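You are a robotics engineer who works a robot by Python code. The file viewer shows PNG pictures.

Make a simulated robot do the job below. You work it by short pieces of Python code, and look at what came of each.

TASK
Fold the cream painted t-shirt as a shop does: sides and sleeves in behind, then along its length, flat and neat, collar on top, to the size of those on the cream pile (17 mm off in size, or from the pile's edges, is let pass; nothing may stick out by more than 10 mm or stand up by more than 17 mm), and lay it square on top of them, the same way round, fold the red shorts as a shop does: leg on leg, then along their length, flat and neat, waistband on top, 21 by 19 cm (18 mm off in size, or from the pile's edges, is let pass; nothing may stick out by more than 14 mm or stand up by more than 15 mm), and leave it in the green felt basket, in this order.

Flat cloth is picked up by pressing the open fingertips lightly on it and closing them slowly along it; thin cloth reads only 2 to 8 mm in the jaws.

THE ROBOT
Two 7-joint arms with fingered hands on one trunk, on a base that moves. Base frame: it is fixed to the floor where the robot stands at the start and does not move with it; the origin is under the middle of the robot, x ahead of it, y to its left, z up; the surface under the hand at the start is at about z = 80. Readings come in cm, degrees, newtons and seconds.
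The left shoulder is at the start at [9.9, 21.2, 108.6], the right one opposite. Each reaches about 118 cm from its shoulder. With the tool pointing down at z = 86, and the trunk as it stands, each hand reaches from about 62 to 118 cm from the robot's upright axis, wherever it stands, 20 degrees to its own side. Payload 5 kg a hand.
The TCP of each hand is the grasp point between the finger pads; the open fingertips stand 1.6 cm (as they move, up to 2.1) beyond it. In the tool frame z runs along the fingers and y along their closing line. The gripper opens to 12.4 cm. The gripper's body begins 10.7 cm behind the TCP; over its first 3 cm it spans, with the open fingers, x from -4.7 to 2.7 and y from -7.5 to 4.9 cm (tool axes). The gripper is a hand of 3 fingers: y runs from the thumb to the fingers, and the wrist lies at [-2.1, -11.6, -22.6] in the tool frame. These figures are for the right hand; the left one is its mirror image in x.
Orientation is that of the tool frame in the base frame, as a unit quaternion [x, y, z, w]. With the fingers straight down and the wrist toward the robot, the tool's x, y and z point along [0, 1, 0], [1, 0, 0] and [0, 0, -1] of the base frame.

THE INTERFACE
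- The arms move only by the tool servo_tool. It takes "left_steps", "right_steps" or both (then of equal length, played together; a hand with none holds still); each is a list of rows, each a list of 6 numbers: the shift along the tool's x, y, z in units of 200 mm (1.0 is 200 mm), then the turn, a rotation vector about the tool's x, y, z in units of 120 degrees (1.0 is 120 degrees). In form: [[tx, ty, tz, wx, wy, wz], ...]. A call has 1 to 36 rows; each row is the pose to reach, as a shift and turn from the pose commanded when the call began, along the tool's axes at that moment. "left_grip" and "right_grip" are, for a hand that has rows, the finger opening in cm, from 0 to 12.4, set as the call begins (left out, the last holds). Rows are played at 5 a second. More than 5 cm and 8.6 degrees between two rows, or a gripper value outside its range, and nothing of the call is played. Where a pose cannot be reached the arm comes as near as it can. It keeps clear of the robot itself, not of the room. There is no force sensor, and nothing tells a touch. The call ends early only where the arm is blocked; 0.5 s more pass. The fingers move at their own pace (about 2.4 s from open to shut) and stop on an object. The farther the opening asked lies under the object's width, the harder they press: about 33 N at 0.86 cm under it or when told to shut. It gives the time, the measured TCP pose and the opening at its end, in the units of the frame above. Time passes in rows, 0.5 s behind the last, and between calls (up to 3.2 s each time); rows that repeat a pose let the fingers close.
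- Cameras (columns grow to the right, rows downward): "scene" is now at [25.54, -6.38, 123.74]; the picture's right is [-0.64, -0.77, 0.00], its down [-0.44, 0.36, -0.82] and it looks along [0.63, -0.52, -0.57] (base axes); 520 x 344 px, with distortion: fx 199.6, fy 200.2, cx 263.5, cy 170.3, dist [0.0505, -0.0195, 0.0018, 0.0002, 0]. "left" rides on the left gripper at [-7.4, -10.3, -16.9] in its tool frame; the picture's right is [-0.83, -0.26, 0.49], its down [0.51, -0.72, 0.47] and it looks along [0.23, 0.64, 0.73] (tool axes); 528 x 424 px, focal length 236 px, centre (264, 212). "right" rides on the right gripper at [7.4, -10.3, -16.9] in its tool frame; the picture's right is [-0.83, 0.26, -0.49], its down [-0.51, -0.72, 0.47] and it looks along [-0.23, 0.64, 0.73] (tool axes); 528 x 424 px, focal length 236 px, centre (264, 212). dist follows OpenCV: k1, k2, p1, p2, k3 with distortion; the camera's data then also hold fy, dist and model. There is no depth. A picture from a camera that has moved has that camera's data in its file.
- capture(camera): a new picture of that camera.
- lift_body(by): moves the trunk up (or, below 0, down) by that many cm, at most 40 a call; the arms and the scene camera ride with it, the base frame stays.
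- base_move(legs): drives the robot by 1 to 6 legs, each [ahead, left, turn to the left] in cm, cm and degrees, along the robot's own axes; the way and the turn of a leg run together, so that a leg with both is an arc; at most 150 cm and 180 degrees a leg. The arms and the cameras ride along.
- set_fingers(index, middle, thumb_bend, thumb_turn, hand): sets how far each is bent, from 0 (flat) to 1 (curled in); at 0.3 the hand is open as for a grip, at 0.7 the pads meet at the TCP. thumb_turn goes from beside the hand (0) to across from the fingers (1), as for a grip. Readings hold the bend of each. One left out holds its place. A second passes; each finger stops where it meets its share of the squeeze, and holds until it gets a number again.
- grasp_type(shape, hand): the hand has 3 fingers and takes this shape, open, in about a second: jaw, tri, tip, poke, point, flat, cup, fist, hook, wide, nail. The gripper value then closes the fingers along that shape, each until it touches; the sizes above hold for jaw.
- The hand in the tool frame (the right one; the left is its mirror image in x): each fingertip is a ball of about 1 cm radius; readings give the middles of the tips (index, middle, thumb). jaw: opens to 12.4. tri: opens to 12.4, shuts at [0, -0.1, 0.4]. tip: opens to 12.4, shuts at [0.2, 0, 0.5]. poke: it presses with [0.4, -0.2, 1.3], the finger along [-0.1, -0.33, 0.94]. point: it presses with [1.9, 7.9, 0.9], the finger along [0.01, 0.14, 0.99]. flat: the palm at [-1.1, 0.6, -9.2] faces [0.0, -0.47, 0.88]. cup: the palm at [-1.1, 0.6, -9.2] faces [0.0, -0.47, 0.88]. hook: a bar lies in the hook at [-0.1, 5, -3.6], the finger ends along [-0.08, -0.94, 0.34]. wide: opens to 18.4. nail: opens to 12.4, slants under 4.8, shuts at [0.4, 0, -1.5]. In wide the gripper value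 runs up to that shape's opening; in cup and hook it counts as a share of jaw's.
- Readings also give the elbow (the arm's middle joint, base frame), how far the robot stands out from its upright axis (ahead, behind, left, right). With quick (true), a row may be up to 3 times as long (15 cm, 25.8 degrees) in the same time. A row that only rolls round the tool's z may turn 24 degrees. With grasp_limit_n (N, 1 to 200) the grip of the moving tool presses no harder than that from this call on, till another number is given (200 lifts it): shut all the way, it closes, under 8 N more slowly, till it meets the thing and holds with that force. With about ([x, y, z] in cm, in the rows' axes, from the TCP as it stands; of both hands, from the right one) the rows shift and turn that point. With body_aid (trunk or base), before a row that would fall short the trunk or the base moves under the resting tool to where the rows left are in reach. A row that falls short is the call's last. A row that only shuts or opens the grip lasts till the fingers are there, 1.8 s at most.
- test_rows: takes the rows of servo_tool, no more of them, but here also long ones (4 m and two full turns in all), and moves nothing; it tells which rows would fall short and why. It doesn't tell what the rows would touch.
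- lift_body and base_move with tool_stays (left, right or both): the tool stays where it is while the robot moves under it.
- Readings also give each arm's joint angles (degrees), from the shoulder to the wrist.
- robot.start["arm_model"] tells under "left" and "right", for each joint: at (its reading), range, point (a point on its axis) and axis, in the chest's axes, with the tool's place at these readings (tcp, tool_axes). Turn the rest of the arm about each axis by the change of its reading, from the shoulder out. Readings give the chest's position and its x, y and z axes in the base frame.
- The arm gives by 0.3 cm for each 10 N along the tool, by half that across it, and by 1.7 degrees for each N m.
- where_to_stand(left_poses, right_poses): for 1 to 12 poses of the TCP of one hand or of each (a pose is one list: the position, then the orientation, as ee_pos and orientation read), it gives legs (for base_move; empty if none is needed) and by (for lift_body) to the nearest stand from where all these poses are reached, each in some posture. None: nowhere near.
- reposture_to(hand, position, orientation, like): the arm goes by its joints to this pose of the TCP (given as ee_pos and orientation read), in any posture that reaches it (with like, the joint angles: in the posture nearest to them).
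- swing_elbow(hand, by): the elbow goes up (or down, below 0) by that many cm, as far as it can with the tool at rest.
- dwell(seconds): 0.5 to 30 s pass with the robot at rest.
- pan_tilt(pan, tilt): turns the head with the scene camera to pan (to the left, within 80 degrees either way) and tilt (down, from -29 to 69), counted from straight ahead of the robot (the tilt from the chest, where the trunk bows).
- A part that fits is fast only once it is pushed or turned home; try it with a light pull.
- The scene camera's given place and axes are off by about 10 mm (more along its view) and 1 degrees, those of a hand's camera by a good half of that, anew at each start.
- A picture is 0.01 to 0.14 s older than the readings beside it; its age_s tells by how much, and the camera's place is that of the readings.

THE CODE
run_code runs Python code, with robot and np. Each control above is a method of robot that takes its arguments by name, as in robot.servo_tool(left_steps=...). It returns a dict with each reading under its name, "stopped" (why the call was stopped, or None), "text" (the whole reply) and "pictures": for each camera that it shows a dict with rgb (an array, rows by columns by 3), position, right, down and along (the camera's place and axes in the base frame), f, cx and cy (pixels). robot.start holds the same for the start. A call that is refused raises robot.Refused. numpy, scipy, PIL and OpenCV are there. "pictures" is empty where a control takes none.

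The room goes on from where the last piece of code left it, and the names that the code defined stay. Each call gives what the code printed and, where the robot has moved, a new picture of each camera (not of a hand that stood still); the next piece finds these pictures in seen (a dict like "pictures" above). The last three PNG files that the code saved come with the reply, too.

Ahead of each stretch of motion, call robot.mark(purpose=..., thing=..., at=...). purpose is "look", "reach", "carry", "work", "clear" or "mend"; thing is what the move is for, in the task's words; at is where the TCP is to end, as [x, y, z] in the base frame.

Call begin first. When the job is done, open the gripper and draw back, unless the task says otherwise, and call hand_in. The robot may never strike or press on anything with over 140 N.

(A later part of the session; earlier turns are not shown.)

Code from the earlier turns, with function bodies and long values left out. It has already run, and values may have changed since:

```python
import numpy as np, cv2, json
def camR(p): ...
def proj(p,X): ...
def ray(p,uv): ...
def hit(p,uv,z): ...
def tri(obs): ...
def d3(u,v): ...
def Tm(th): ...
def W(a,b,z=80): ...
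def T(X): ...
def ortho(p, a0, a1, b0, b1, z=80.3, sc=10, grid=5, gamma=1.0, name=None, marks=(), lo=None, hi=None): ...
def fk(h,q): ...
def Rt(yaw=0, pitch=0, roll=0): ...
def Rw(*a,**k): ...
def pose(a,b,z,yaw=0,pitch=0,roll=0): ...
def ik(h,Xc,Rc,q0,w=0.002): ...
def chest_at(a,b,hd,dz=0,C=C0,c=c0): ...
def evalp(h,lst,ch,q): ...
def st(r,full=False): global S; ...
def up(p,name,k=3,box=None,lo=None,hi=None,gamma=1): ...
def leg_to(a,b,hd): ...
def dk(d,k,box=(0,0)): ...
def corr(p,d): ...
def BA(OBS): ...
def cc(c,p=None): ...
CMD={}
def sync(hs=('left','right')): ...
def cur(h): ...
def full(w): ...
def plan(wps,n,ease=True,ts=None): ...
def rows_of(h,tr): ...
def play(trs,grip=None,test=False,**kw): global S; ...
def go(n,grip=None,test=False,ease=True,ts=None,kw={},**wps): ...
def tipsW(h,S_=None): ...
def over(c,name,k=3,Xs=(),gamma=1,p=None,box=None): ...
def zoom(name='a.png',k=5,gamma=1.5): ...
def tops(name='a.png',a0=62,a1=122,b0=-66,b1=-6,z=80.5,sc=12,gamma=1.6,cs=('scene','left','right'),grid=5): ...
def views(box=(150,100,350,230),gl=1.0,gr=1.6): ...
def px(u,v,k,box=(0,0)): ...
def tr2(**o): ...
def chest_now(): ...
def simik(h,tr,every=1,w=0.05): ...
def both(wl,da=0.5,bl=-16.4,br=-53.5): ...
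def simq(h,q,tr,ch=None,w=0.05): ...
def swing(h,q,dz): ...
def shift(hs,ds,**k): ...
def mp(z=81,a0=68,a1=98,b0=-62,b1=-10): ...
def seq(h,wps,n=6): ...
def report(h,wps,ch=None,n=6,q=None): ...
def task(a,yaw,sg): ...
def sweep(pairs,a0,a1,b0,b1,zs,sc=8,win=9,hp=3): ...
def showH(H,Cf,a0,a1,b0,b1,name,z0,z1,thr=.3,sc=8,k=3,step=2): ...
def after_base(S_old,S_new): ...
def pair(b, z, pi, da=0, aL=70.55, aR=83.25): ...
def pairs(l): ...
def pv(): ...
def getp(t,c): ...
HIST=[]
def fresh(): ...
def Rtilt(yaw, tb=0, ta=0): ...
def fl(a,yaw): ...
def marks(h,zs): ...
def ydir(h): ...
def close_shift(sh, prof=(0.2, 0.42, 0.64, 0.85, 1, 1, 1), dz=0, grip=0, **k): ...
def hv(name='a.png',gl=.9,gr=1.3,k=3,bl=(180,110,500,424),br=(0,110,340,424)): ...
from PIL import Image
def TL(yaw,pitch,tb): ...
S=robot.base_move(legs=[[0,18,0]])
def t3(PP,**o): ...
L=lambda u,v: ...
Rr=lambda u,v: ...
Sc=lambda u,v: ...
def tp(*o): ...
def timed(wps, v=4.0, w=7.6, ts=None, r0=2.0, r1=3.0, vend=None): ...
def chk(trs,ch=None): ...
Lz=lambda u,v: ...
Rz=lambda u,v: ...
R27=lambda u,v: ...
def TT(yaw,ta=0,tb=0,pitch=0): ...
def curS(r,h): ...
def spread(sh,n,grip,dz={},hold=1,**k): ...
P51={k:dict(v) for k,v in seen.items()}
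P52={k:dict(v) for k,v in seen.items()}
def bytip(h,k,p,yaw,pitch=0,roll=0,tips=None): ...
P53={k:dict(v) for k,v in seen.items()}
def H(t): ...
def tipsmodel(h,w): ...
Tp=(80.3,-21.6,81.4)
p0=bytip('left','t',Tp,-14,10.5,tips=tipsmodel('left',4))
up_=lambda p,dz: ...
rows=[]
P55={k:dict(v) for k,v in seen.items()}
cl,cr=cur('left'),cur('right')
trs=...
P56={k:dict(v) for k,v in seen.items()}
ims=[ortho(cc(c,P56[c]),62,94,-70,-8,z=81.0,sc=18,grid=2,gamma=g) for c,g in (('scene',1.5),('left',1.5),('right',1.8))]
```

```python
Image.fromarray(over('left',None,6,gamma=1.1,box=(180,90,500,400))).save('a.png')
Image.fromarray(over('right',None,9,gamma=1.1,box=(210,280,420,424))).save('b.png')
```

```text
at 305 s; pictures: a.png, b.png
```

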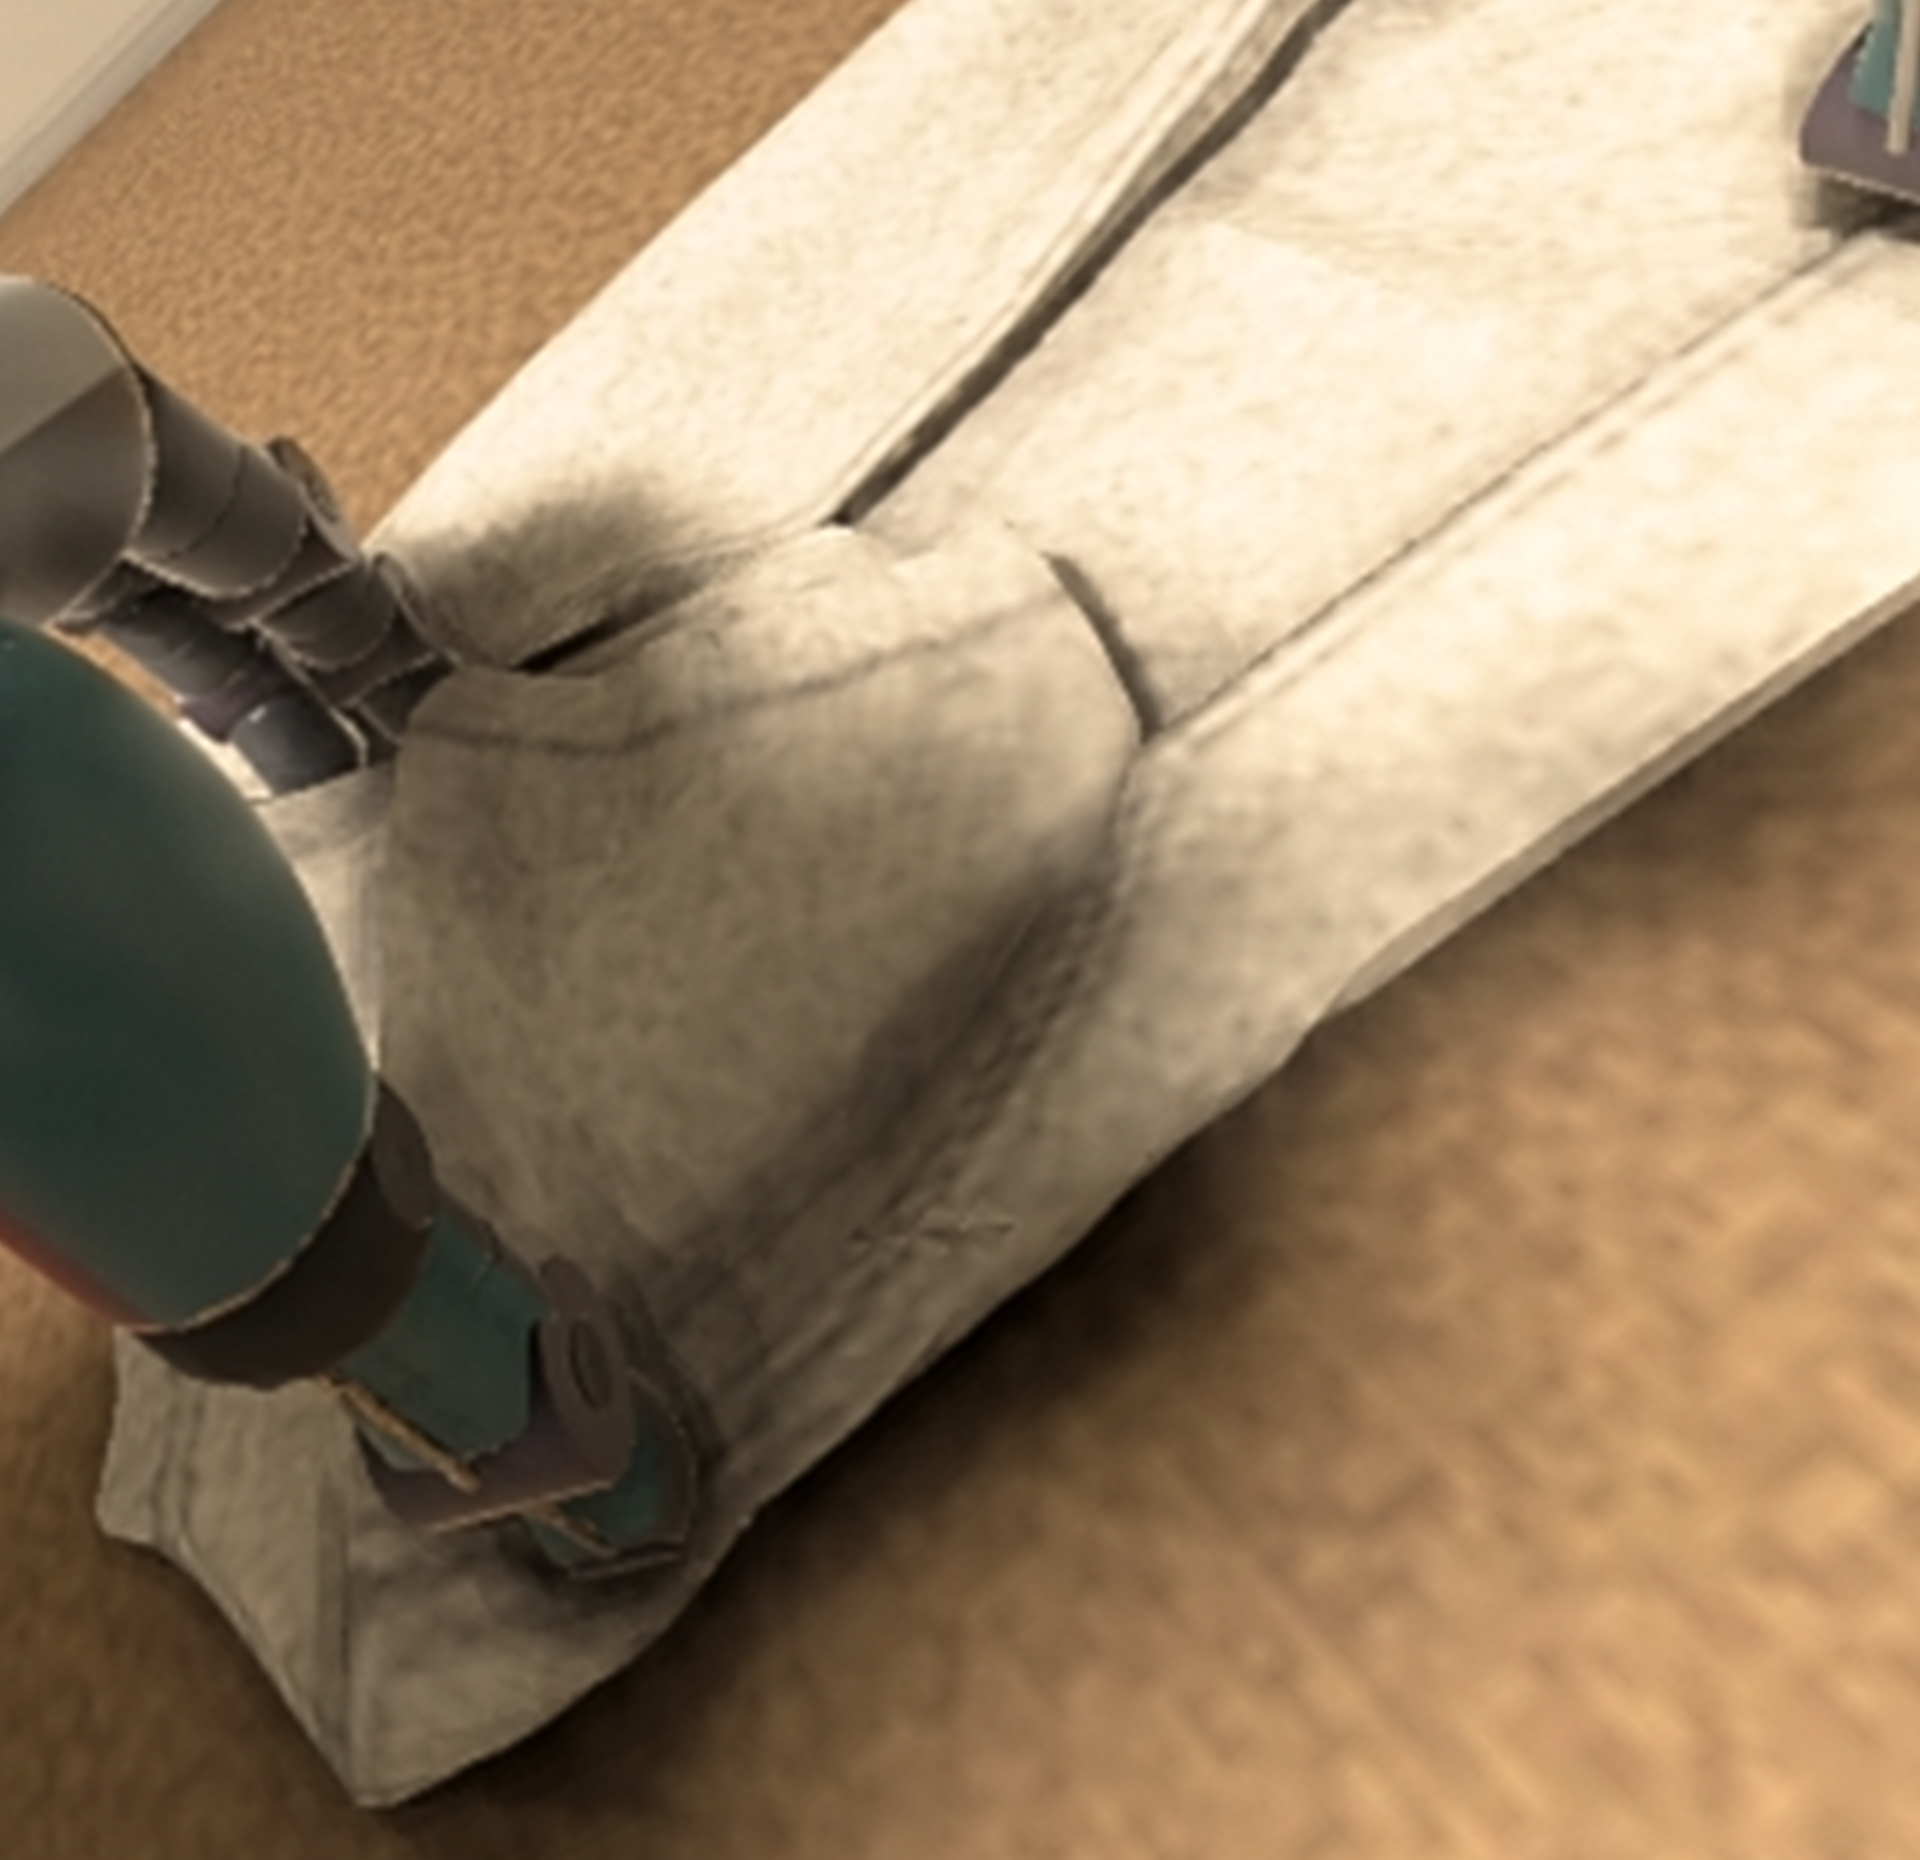

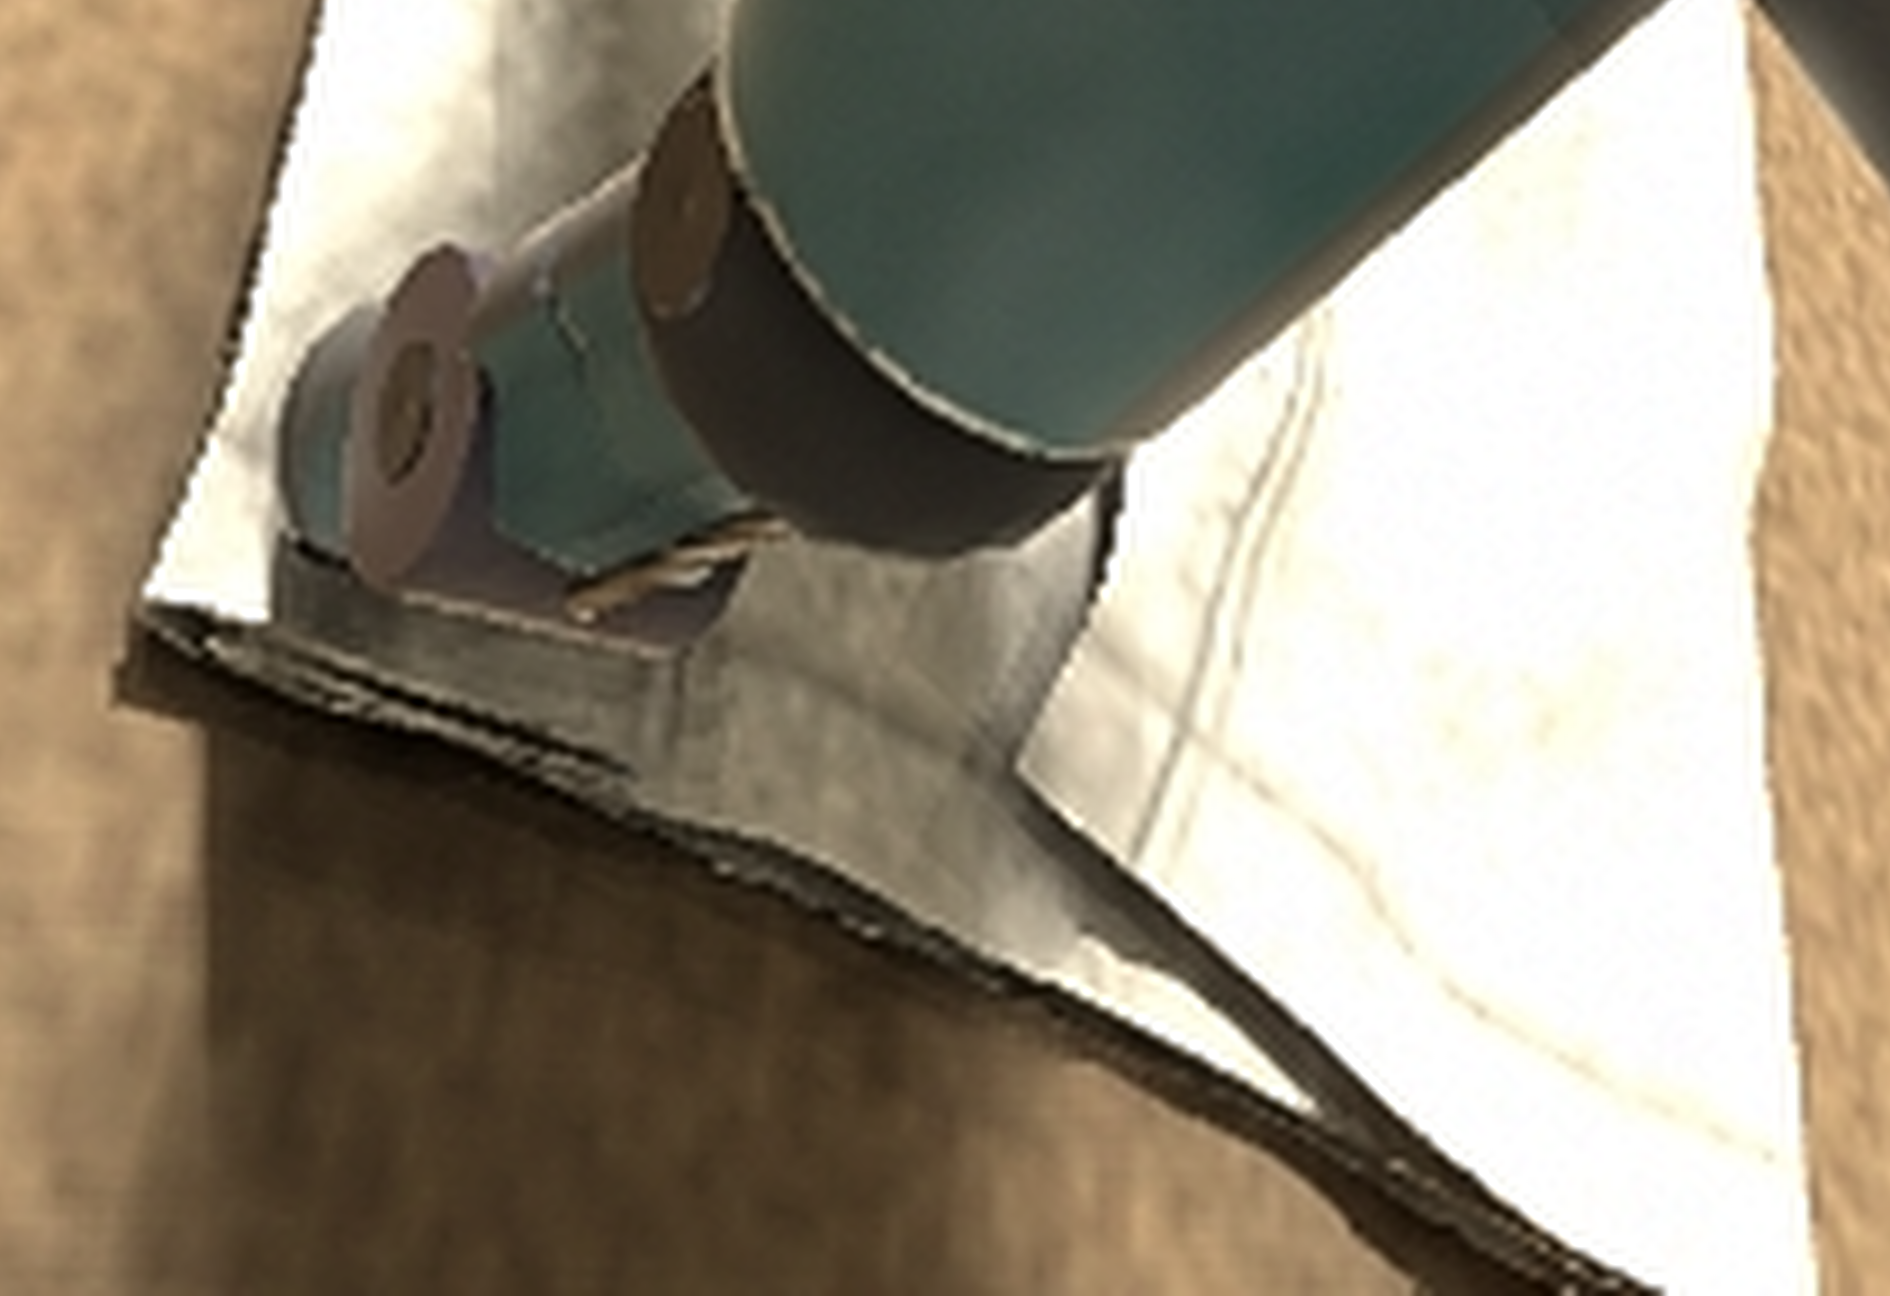

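```python
cl,cr=cur('left'),cur('right')
trs=timed({'left':[cl+full((.3,0,.35)),cl+full((1.3,0,.45)),cl+full((2.8,0,.45))],'right':[cr+full((.3,0,.36)),cr+full((1.4,0,.42)),cr+full((3.0,0,.42))]},v=0.6,vend=0.4,ts=[.2,.5,1])
robot.mark(purpose='mend',thing='cream painted t-shirt',at=[float(x) for x in W(*trs['right'][-1][:3])])
play(trs)
def look3(nm,a0=62,a1=94,b0=-70,b1=-8,z=81.0,sc=18,gs=(1.5,1.5,1.8)):
    fresh(); PP={k:dict(v) for k,v in seen.items()}; globals()[nm]=PP
    ims=[ortho(cc(c,PP[c]),a0,a1,b0,b1,z=z,sc=sc,grid=2,gamma=g) for c,g in zip(('scene','left','right'),gs)]
    Image.fromarray(np.vstack(ims)).save('a.png')
look3('P57')
```

```text
t 307.0 stopped None wall 32s ["left joints allow a turn about the tool's z of", "right joints allow a turn about the tool's z of"]
  left [ 80.76 -22.52  82.34] err [0.02 0.14 0.03] rot [0.  0.1 0.3] w 11.29 tipz [82.   81.93 81.83] tips [[-0.87, 6.79, 0.53], [1.53, 6.71, 0.6], [0.0, -6.9, 0.32]] elb [ 57.  18. 127.] q [ 114.   38. -123.  110.   32.  -49.   89.]
  right [ 73.84 -48.92  82.19] err [ 0.04 -0.12  0.05] rot [ 0.2 -0.1 -0.2] w 8.99 tipz [81.76 81.73 81.69] tips [[0.91, 5.38, 0.51], [-1.57, 5.38, 0.54], [-0.01, -5.53, 0.42]] elb [ 41. -88. 110.] q [ 71.  54. -64. 100.  97. -62. -57.]
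at 307 s; pictures: scene, right, left, a.png
```

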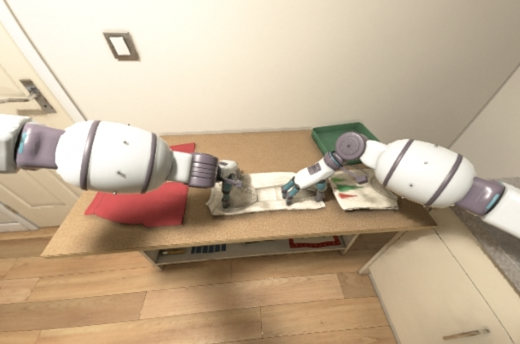

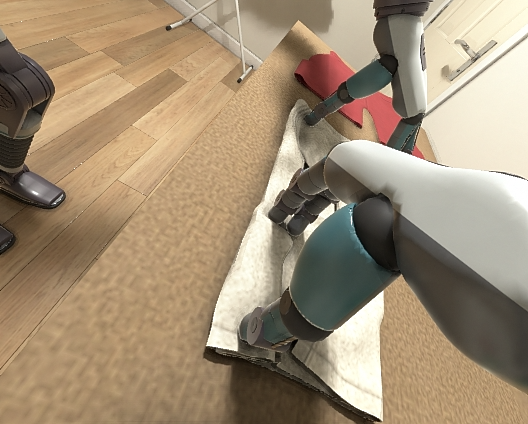

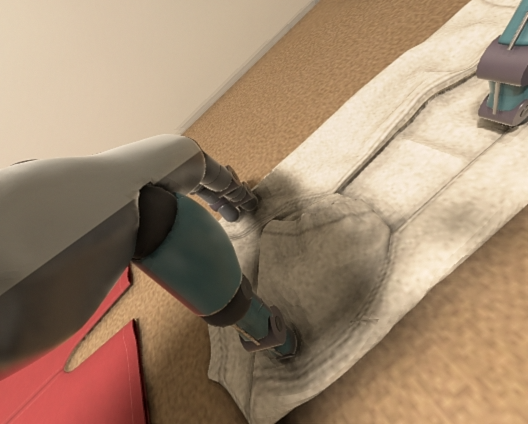

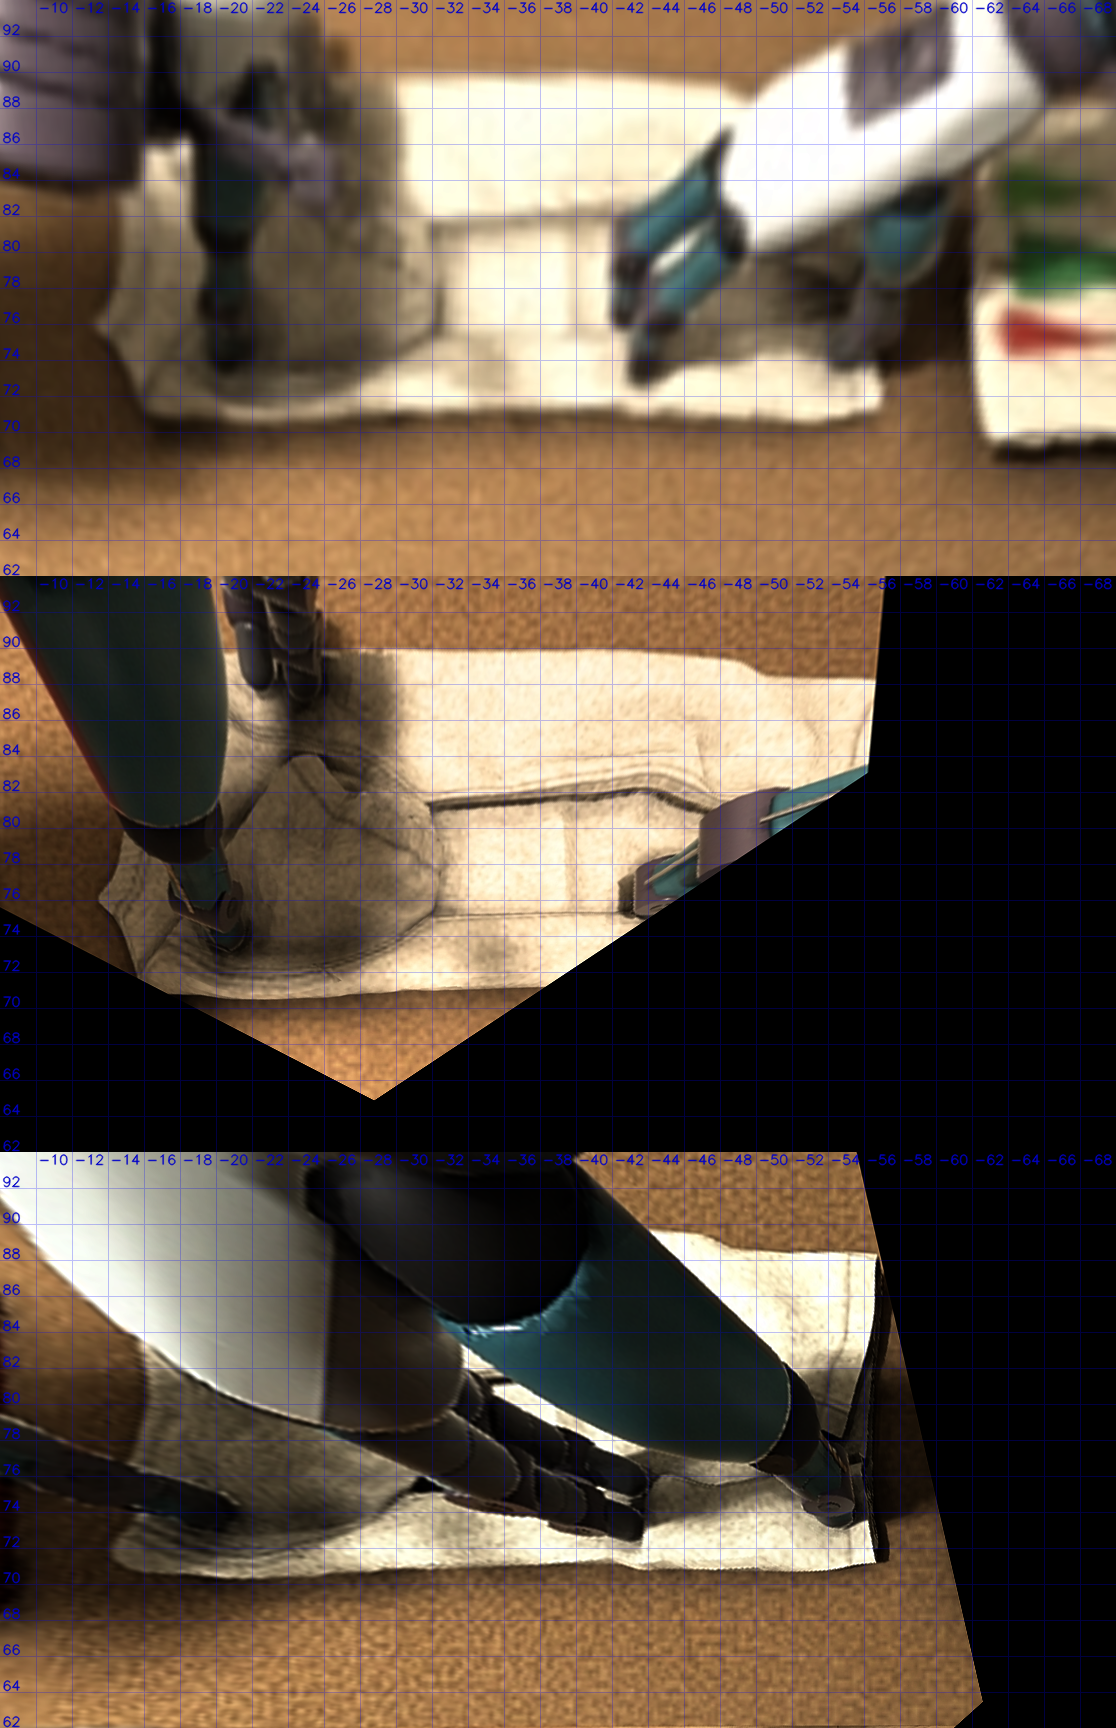

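```python
cr=cur('right'); tpw=T(tipsW('left')[2])-T(np.array(S['left_ee_pos'])-CMD['left'][0]); print(tpw)
wl=[bytip('left','t',tpw+np.array(d),-14,pt) for d,pt in (((0.05,0,-.2),4),((1.0,0,-.22),6),((2.1,0,-.2),7))]
trs=timed({'left':wl,'right':[cr+full((.2,0,0)),cr+full((.6,0,0)),cr+full((1.1,0,0))]},v=0.5,w=2,vend=0.4,ts=[.3,.65,1])
robot.mark(purpose='mend',thing='cream painted t-shirt',at=[float(x) for x in W(*trs['left'][-1][:3])])
play(trs)
look3('P58')
```

```text
[ 74.05942449 -20.95279762  81.79950868]
t 308.9 stopped None wall 25s ["left joints allow a turn about the tool's z of", "right joints allow a turn about the tool's z of"]
  left [ 82.8  -22.45  82.83] err [0.03 0.15 0.07] rot [0.2 0.1 0.1] w 11.29 tipz [83.11 83.03 81.69] tips [[-0.87, 6.79, 0.53], [1.53, 6.71, 0.6], [0.0, -6.9, 0.32]] elb [ 56.  19. 126.] q [ 112.   39. -121.  110.   25.  -49.   93.]
  right [ 74.93 -48.97  82.21] err [ 0.03 -0.17  0.07] rot [ 0.3 -0.1 -0.1] w 8.99 tipz [81.77 81.74 81.72] tips [[0.91, 5.38, 0.51], [-1.57, 5.38, 0.54], [-0.01, -5.53, 0.42]] elb [ 42. -87. 109.] q [ 72.  53. -63.  99.  97. -63. -58.]
at 309 s; pictures: scene, right, left, a.png
```

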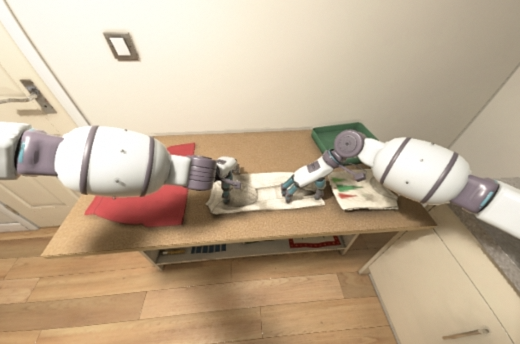

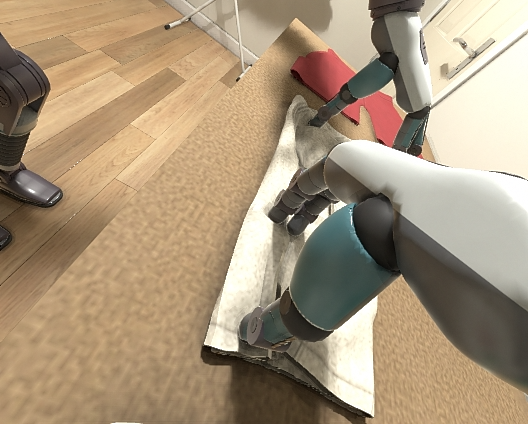

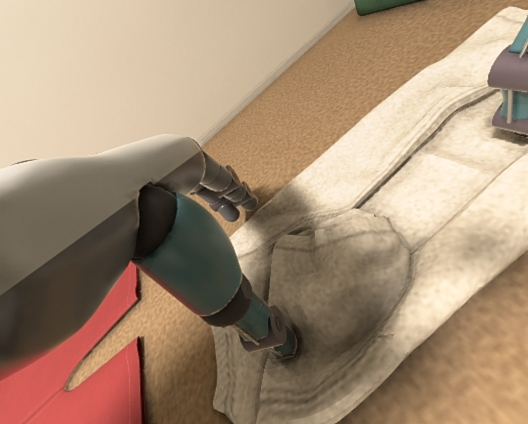

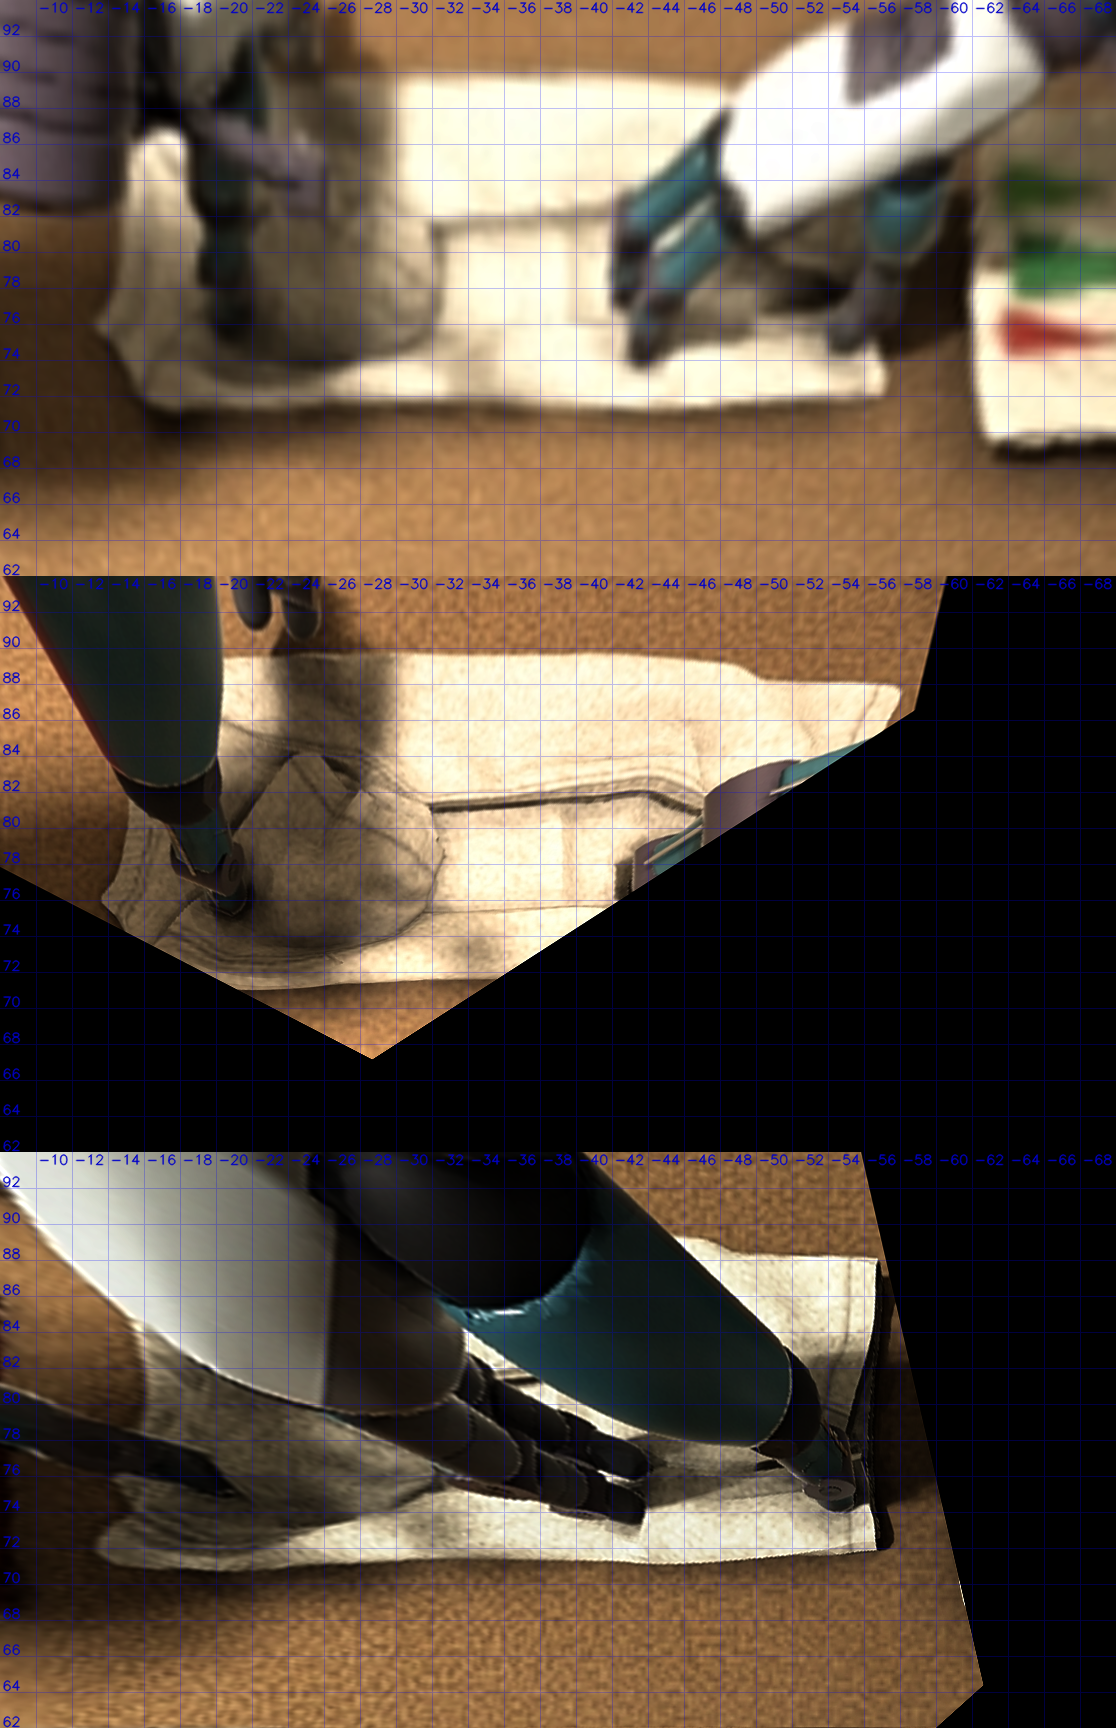

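```python
tpw=T(tipsW('left')[2])-T(np.array(S['left_ee_pos'])-CMD['left'][0])
wl=[bytip('left','t',p,-14,pt) for p,pt in (((78.2,-21.8,82.25),7),((81,-22.8,82.6),7),((84,-23.8,82.7),7),((85.3,-24.3,83.6),6))]
cr=cur('right')
trs=timed({'left':wl,'right':[cr+full((0,0,.3)),cr+full((.1,0,1.2)),cr+full((.5,0,2.6)),cr+full((1.5,-.3,4))]},v=1.1,vend=1.1,r1=1.0,ts=[.25,.55,.85,1])
chk(trs)
robot.mark(purpose='mend',thing='cream painted t-shirt',at=[float(x) for x in W(*trs['left'][-1][:3])])
play(trs)
trs=timed({'left':[(90,-27,88.5,-22,-3,0),(82,-36,90.5,-55,-15,0),(75,-47,89.5,-84,-10,0),(73.4,-51.5,87,-90,-2,0)],
 'right':[(79,-50.5,88,90,1,0),(84,-53,89.5,90,1,0),(86.2,-53,89,90,1,0),(86.1,-52.4,87,90,1,0)]},v=3.0,vend=0.9,r0=1.5,ts=[.18,.5,.82,1])
chk(trs)
robot.mark(purpose='reach',thing='cream painted t-shirt',at=[float(x) for x in W(73.4,-52.2,81.7)])
play(trs,grip=4.8)
look3('P59')
```

```text
left 11 rows; maxstep 2.0 |q6|min 43.0 err 0.0 marg 26.0 end [ 114.   30. -120.   96.   37.  -43.   85.] elb [ 60.  13. 128.]
right 11 rows; maxstep 1.0 |q6|min 63.0 err 0.0 marg 44.0 end [ 74.  53. -62.  99.  99. -66. -57.] elb [ 43. -87. 110.]
t 311.7 stopped None wall 28s ["left joints allow a turn about the tool's z of", "right joints allow a turn about the tool's z of"]
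  left [ 91.88 -25.95  84.96] err [-0.05  0.01  0.32] rot [-0.1 -0.1  0.2] w 11.29 tipz [85.16 85.08 83.91] tips [[-0.87, 6.79, 0.53], [1.53, 6.71, 0.6], [0.0, -6.9, 0.32]] elb [ 60.  13. 128.] q [ 115.   30. -121.   96.   37.  -43.   85.]
  right [ 76.55 -49.12  86.15] err [ 0.15 -0.02  0.01] rot [ 0.3 -0.1 -0.1] w 10.15 tipz [85.69 85.74 85.63] tips [[0.88, 5.88, 0.53], [-1.56, 5.89, 0.49], [0.0, -6.12, 0.44]] elb [ 43. -87. 111.] q [ 75.  53. -63.  99.  99. -66. -56.]
left 17 rows; maxstep 12.0 |q6|min 36.0 err 0.3 marg 23.0 end [ 110.   14. -109.   92.   97.  -36.  -17.] elb [ 64.  -1. 125.]
right 17 rows; maxstep 2.0 |q6|min 66.0 err 0.0 marg 41.0 end [ 80.  46. -62.  81. 102. -72. -66.] elb [ 48. -83. 111.]
t 315.7 stopped None wall 6s ["left joints allow a turn about the tool's z of", "right joints allow a turn about the tool's z of"]
  left [ 73.28 -51.42  87.12] err [-0.12  0.08  0.12] rot [-0.1 -0.3 -0.1] w 4.88 tipz [86.5  86.48 86.82] tips [[-0.97, 3.29, 0.51], [1.47, 3.37, 0.52], [0.04, -3.57, 0.42]] elb [ 64.  -1. 126.] q [ 111.   13. -111.   92.   99.  -35.  -18.]
  right [ 86.24 -52.54  87.11] err [ 0.14 -0.14  0.11] rot [ 0.2  0.1 -0.1] w 4.85 tipz [86.7  86.66 86.76] tips [[0.85, 3.25, 0.46], [-1.6, 3.4, 0.5], [-0.03, -3.64, 0.3]] elb [ 48. -83. 111.] q [ 80.  46. -61.  80. 101. -73. -66.]
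at 316 s; pictures: scene, right, left, a.png
```

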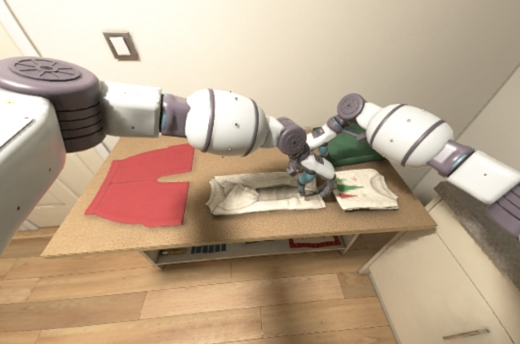

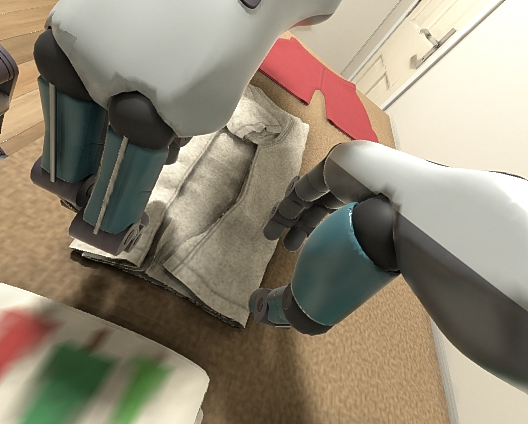

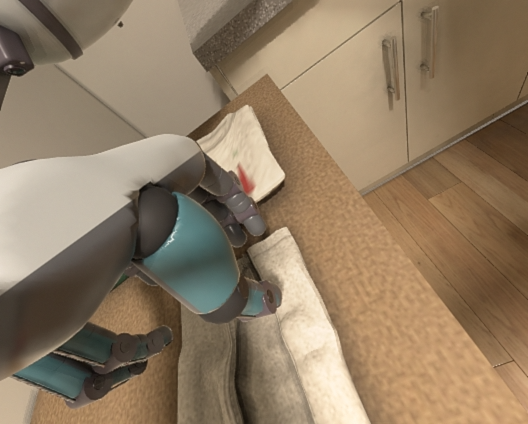

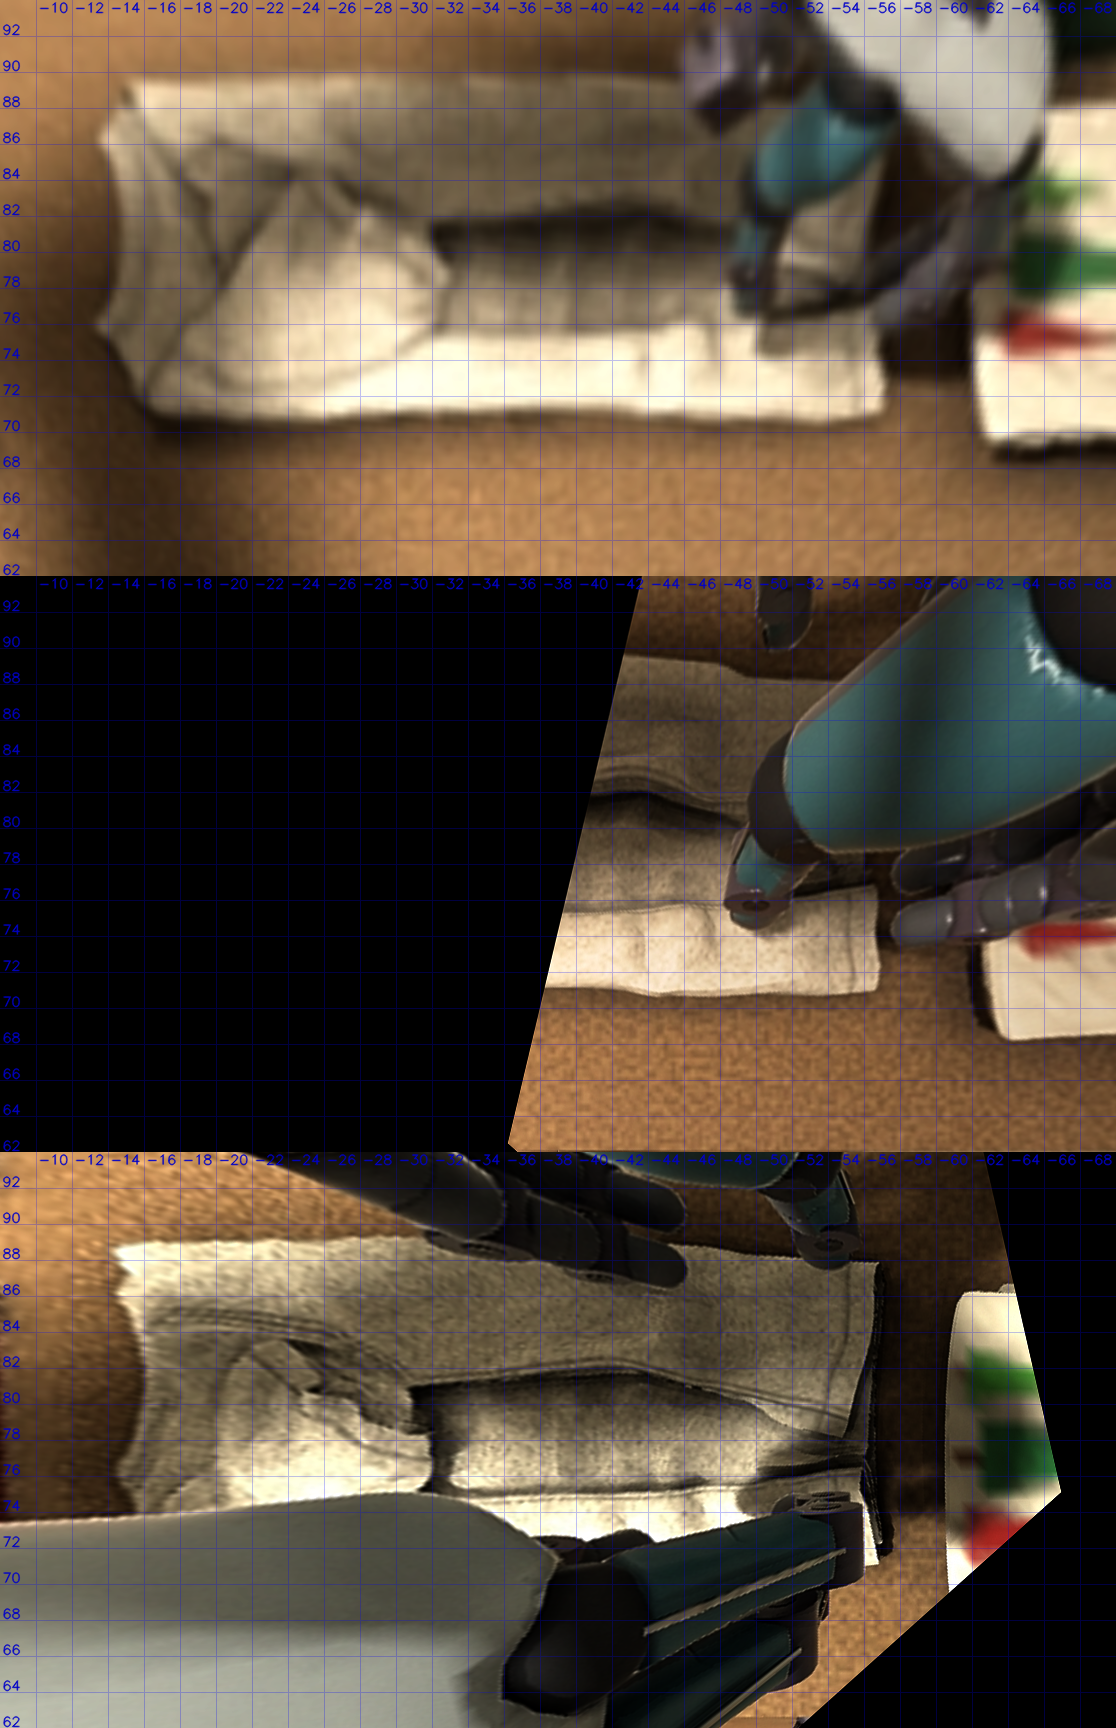

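```python
Image.fromarray(over('right',None,7,gamma=1.1,box=(60,75,330,340))).save('b.png')
Image.fromarray(over('scene',None,14,gamma=1.5,box=(200,165,335,222))).save('c.png')
```

```text
at 316 s; pictures: b.png, c.png
```

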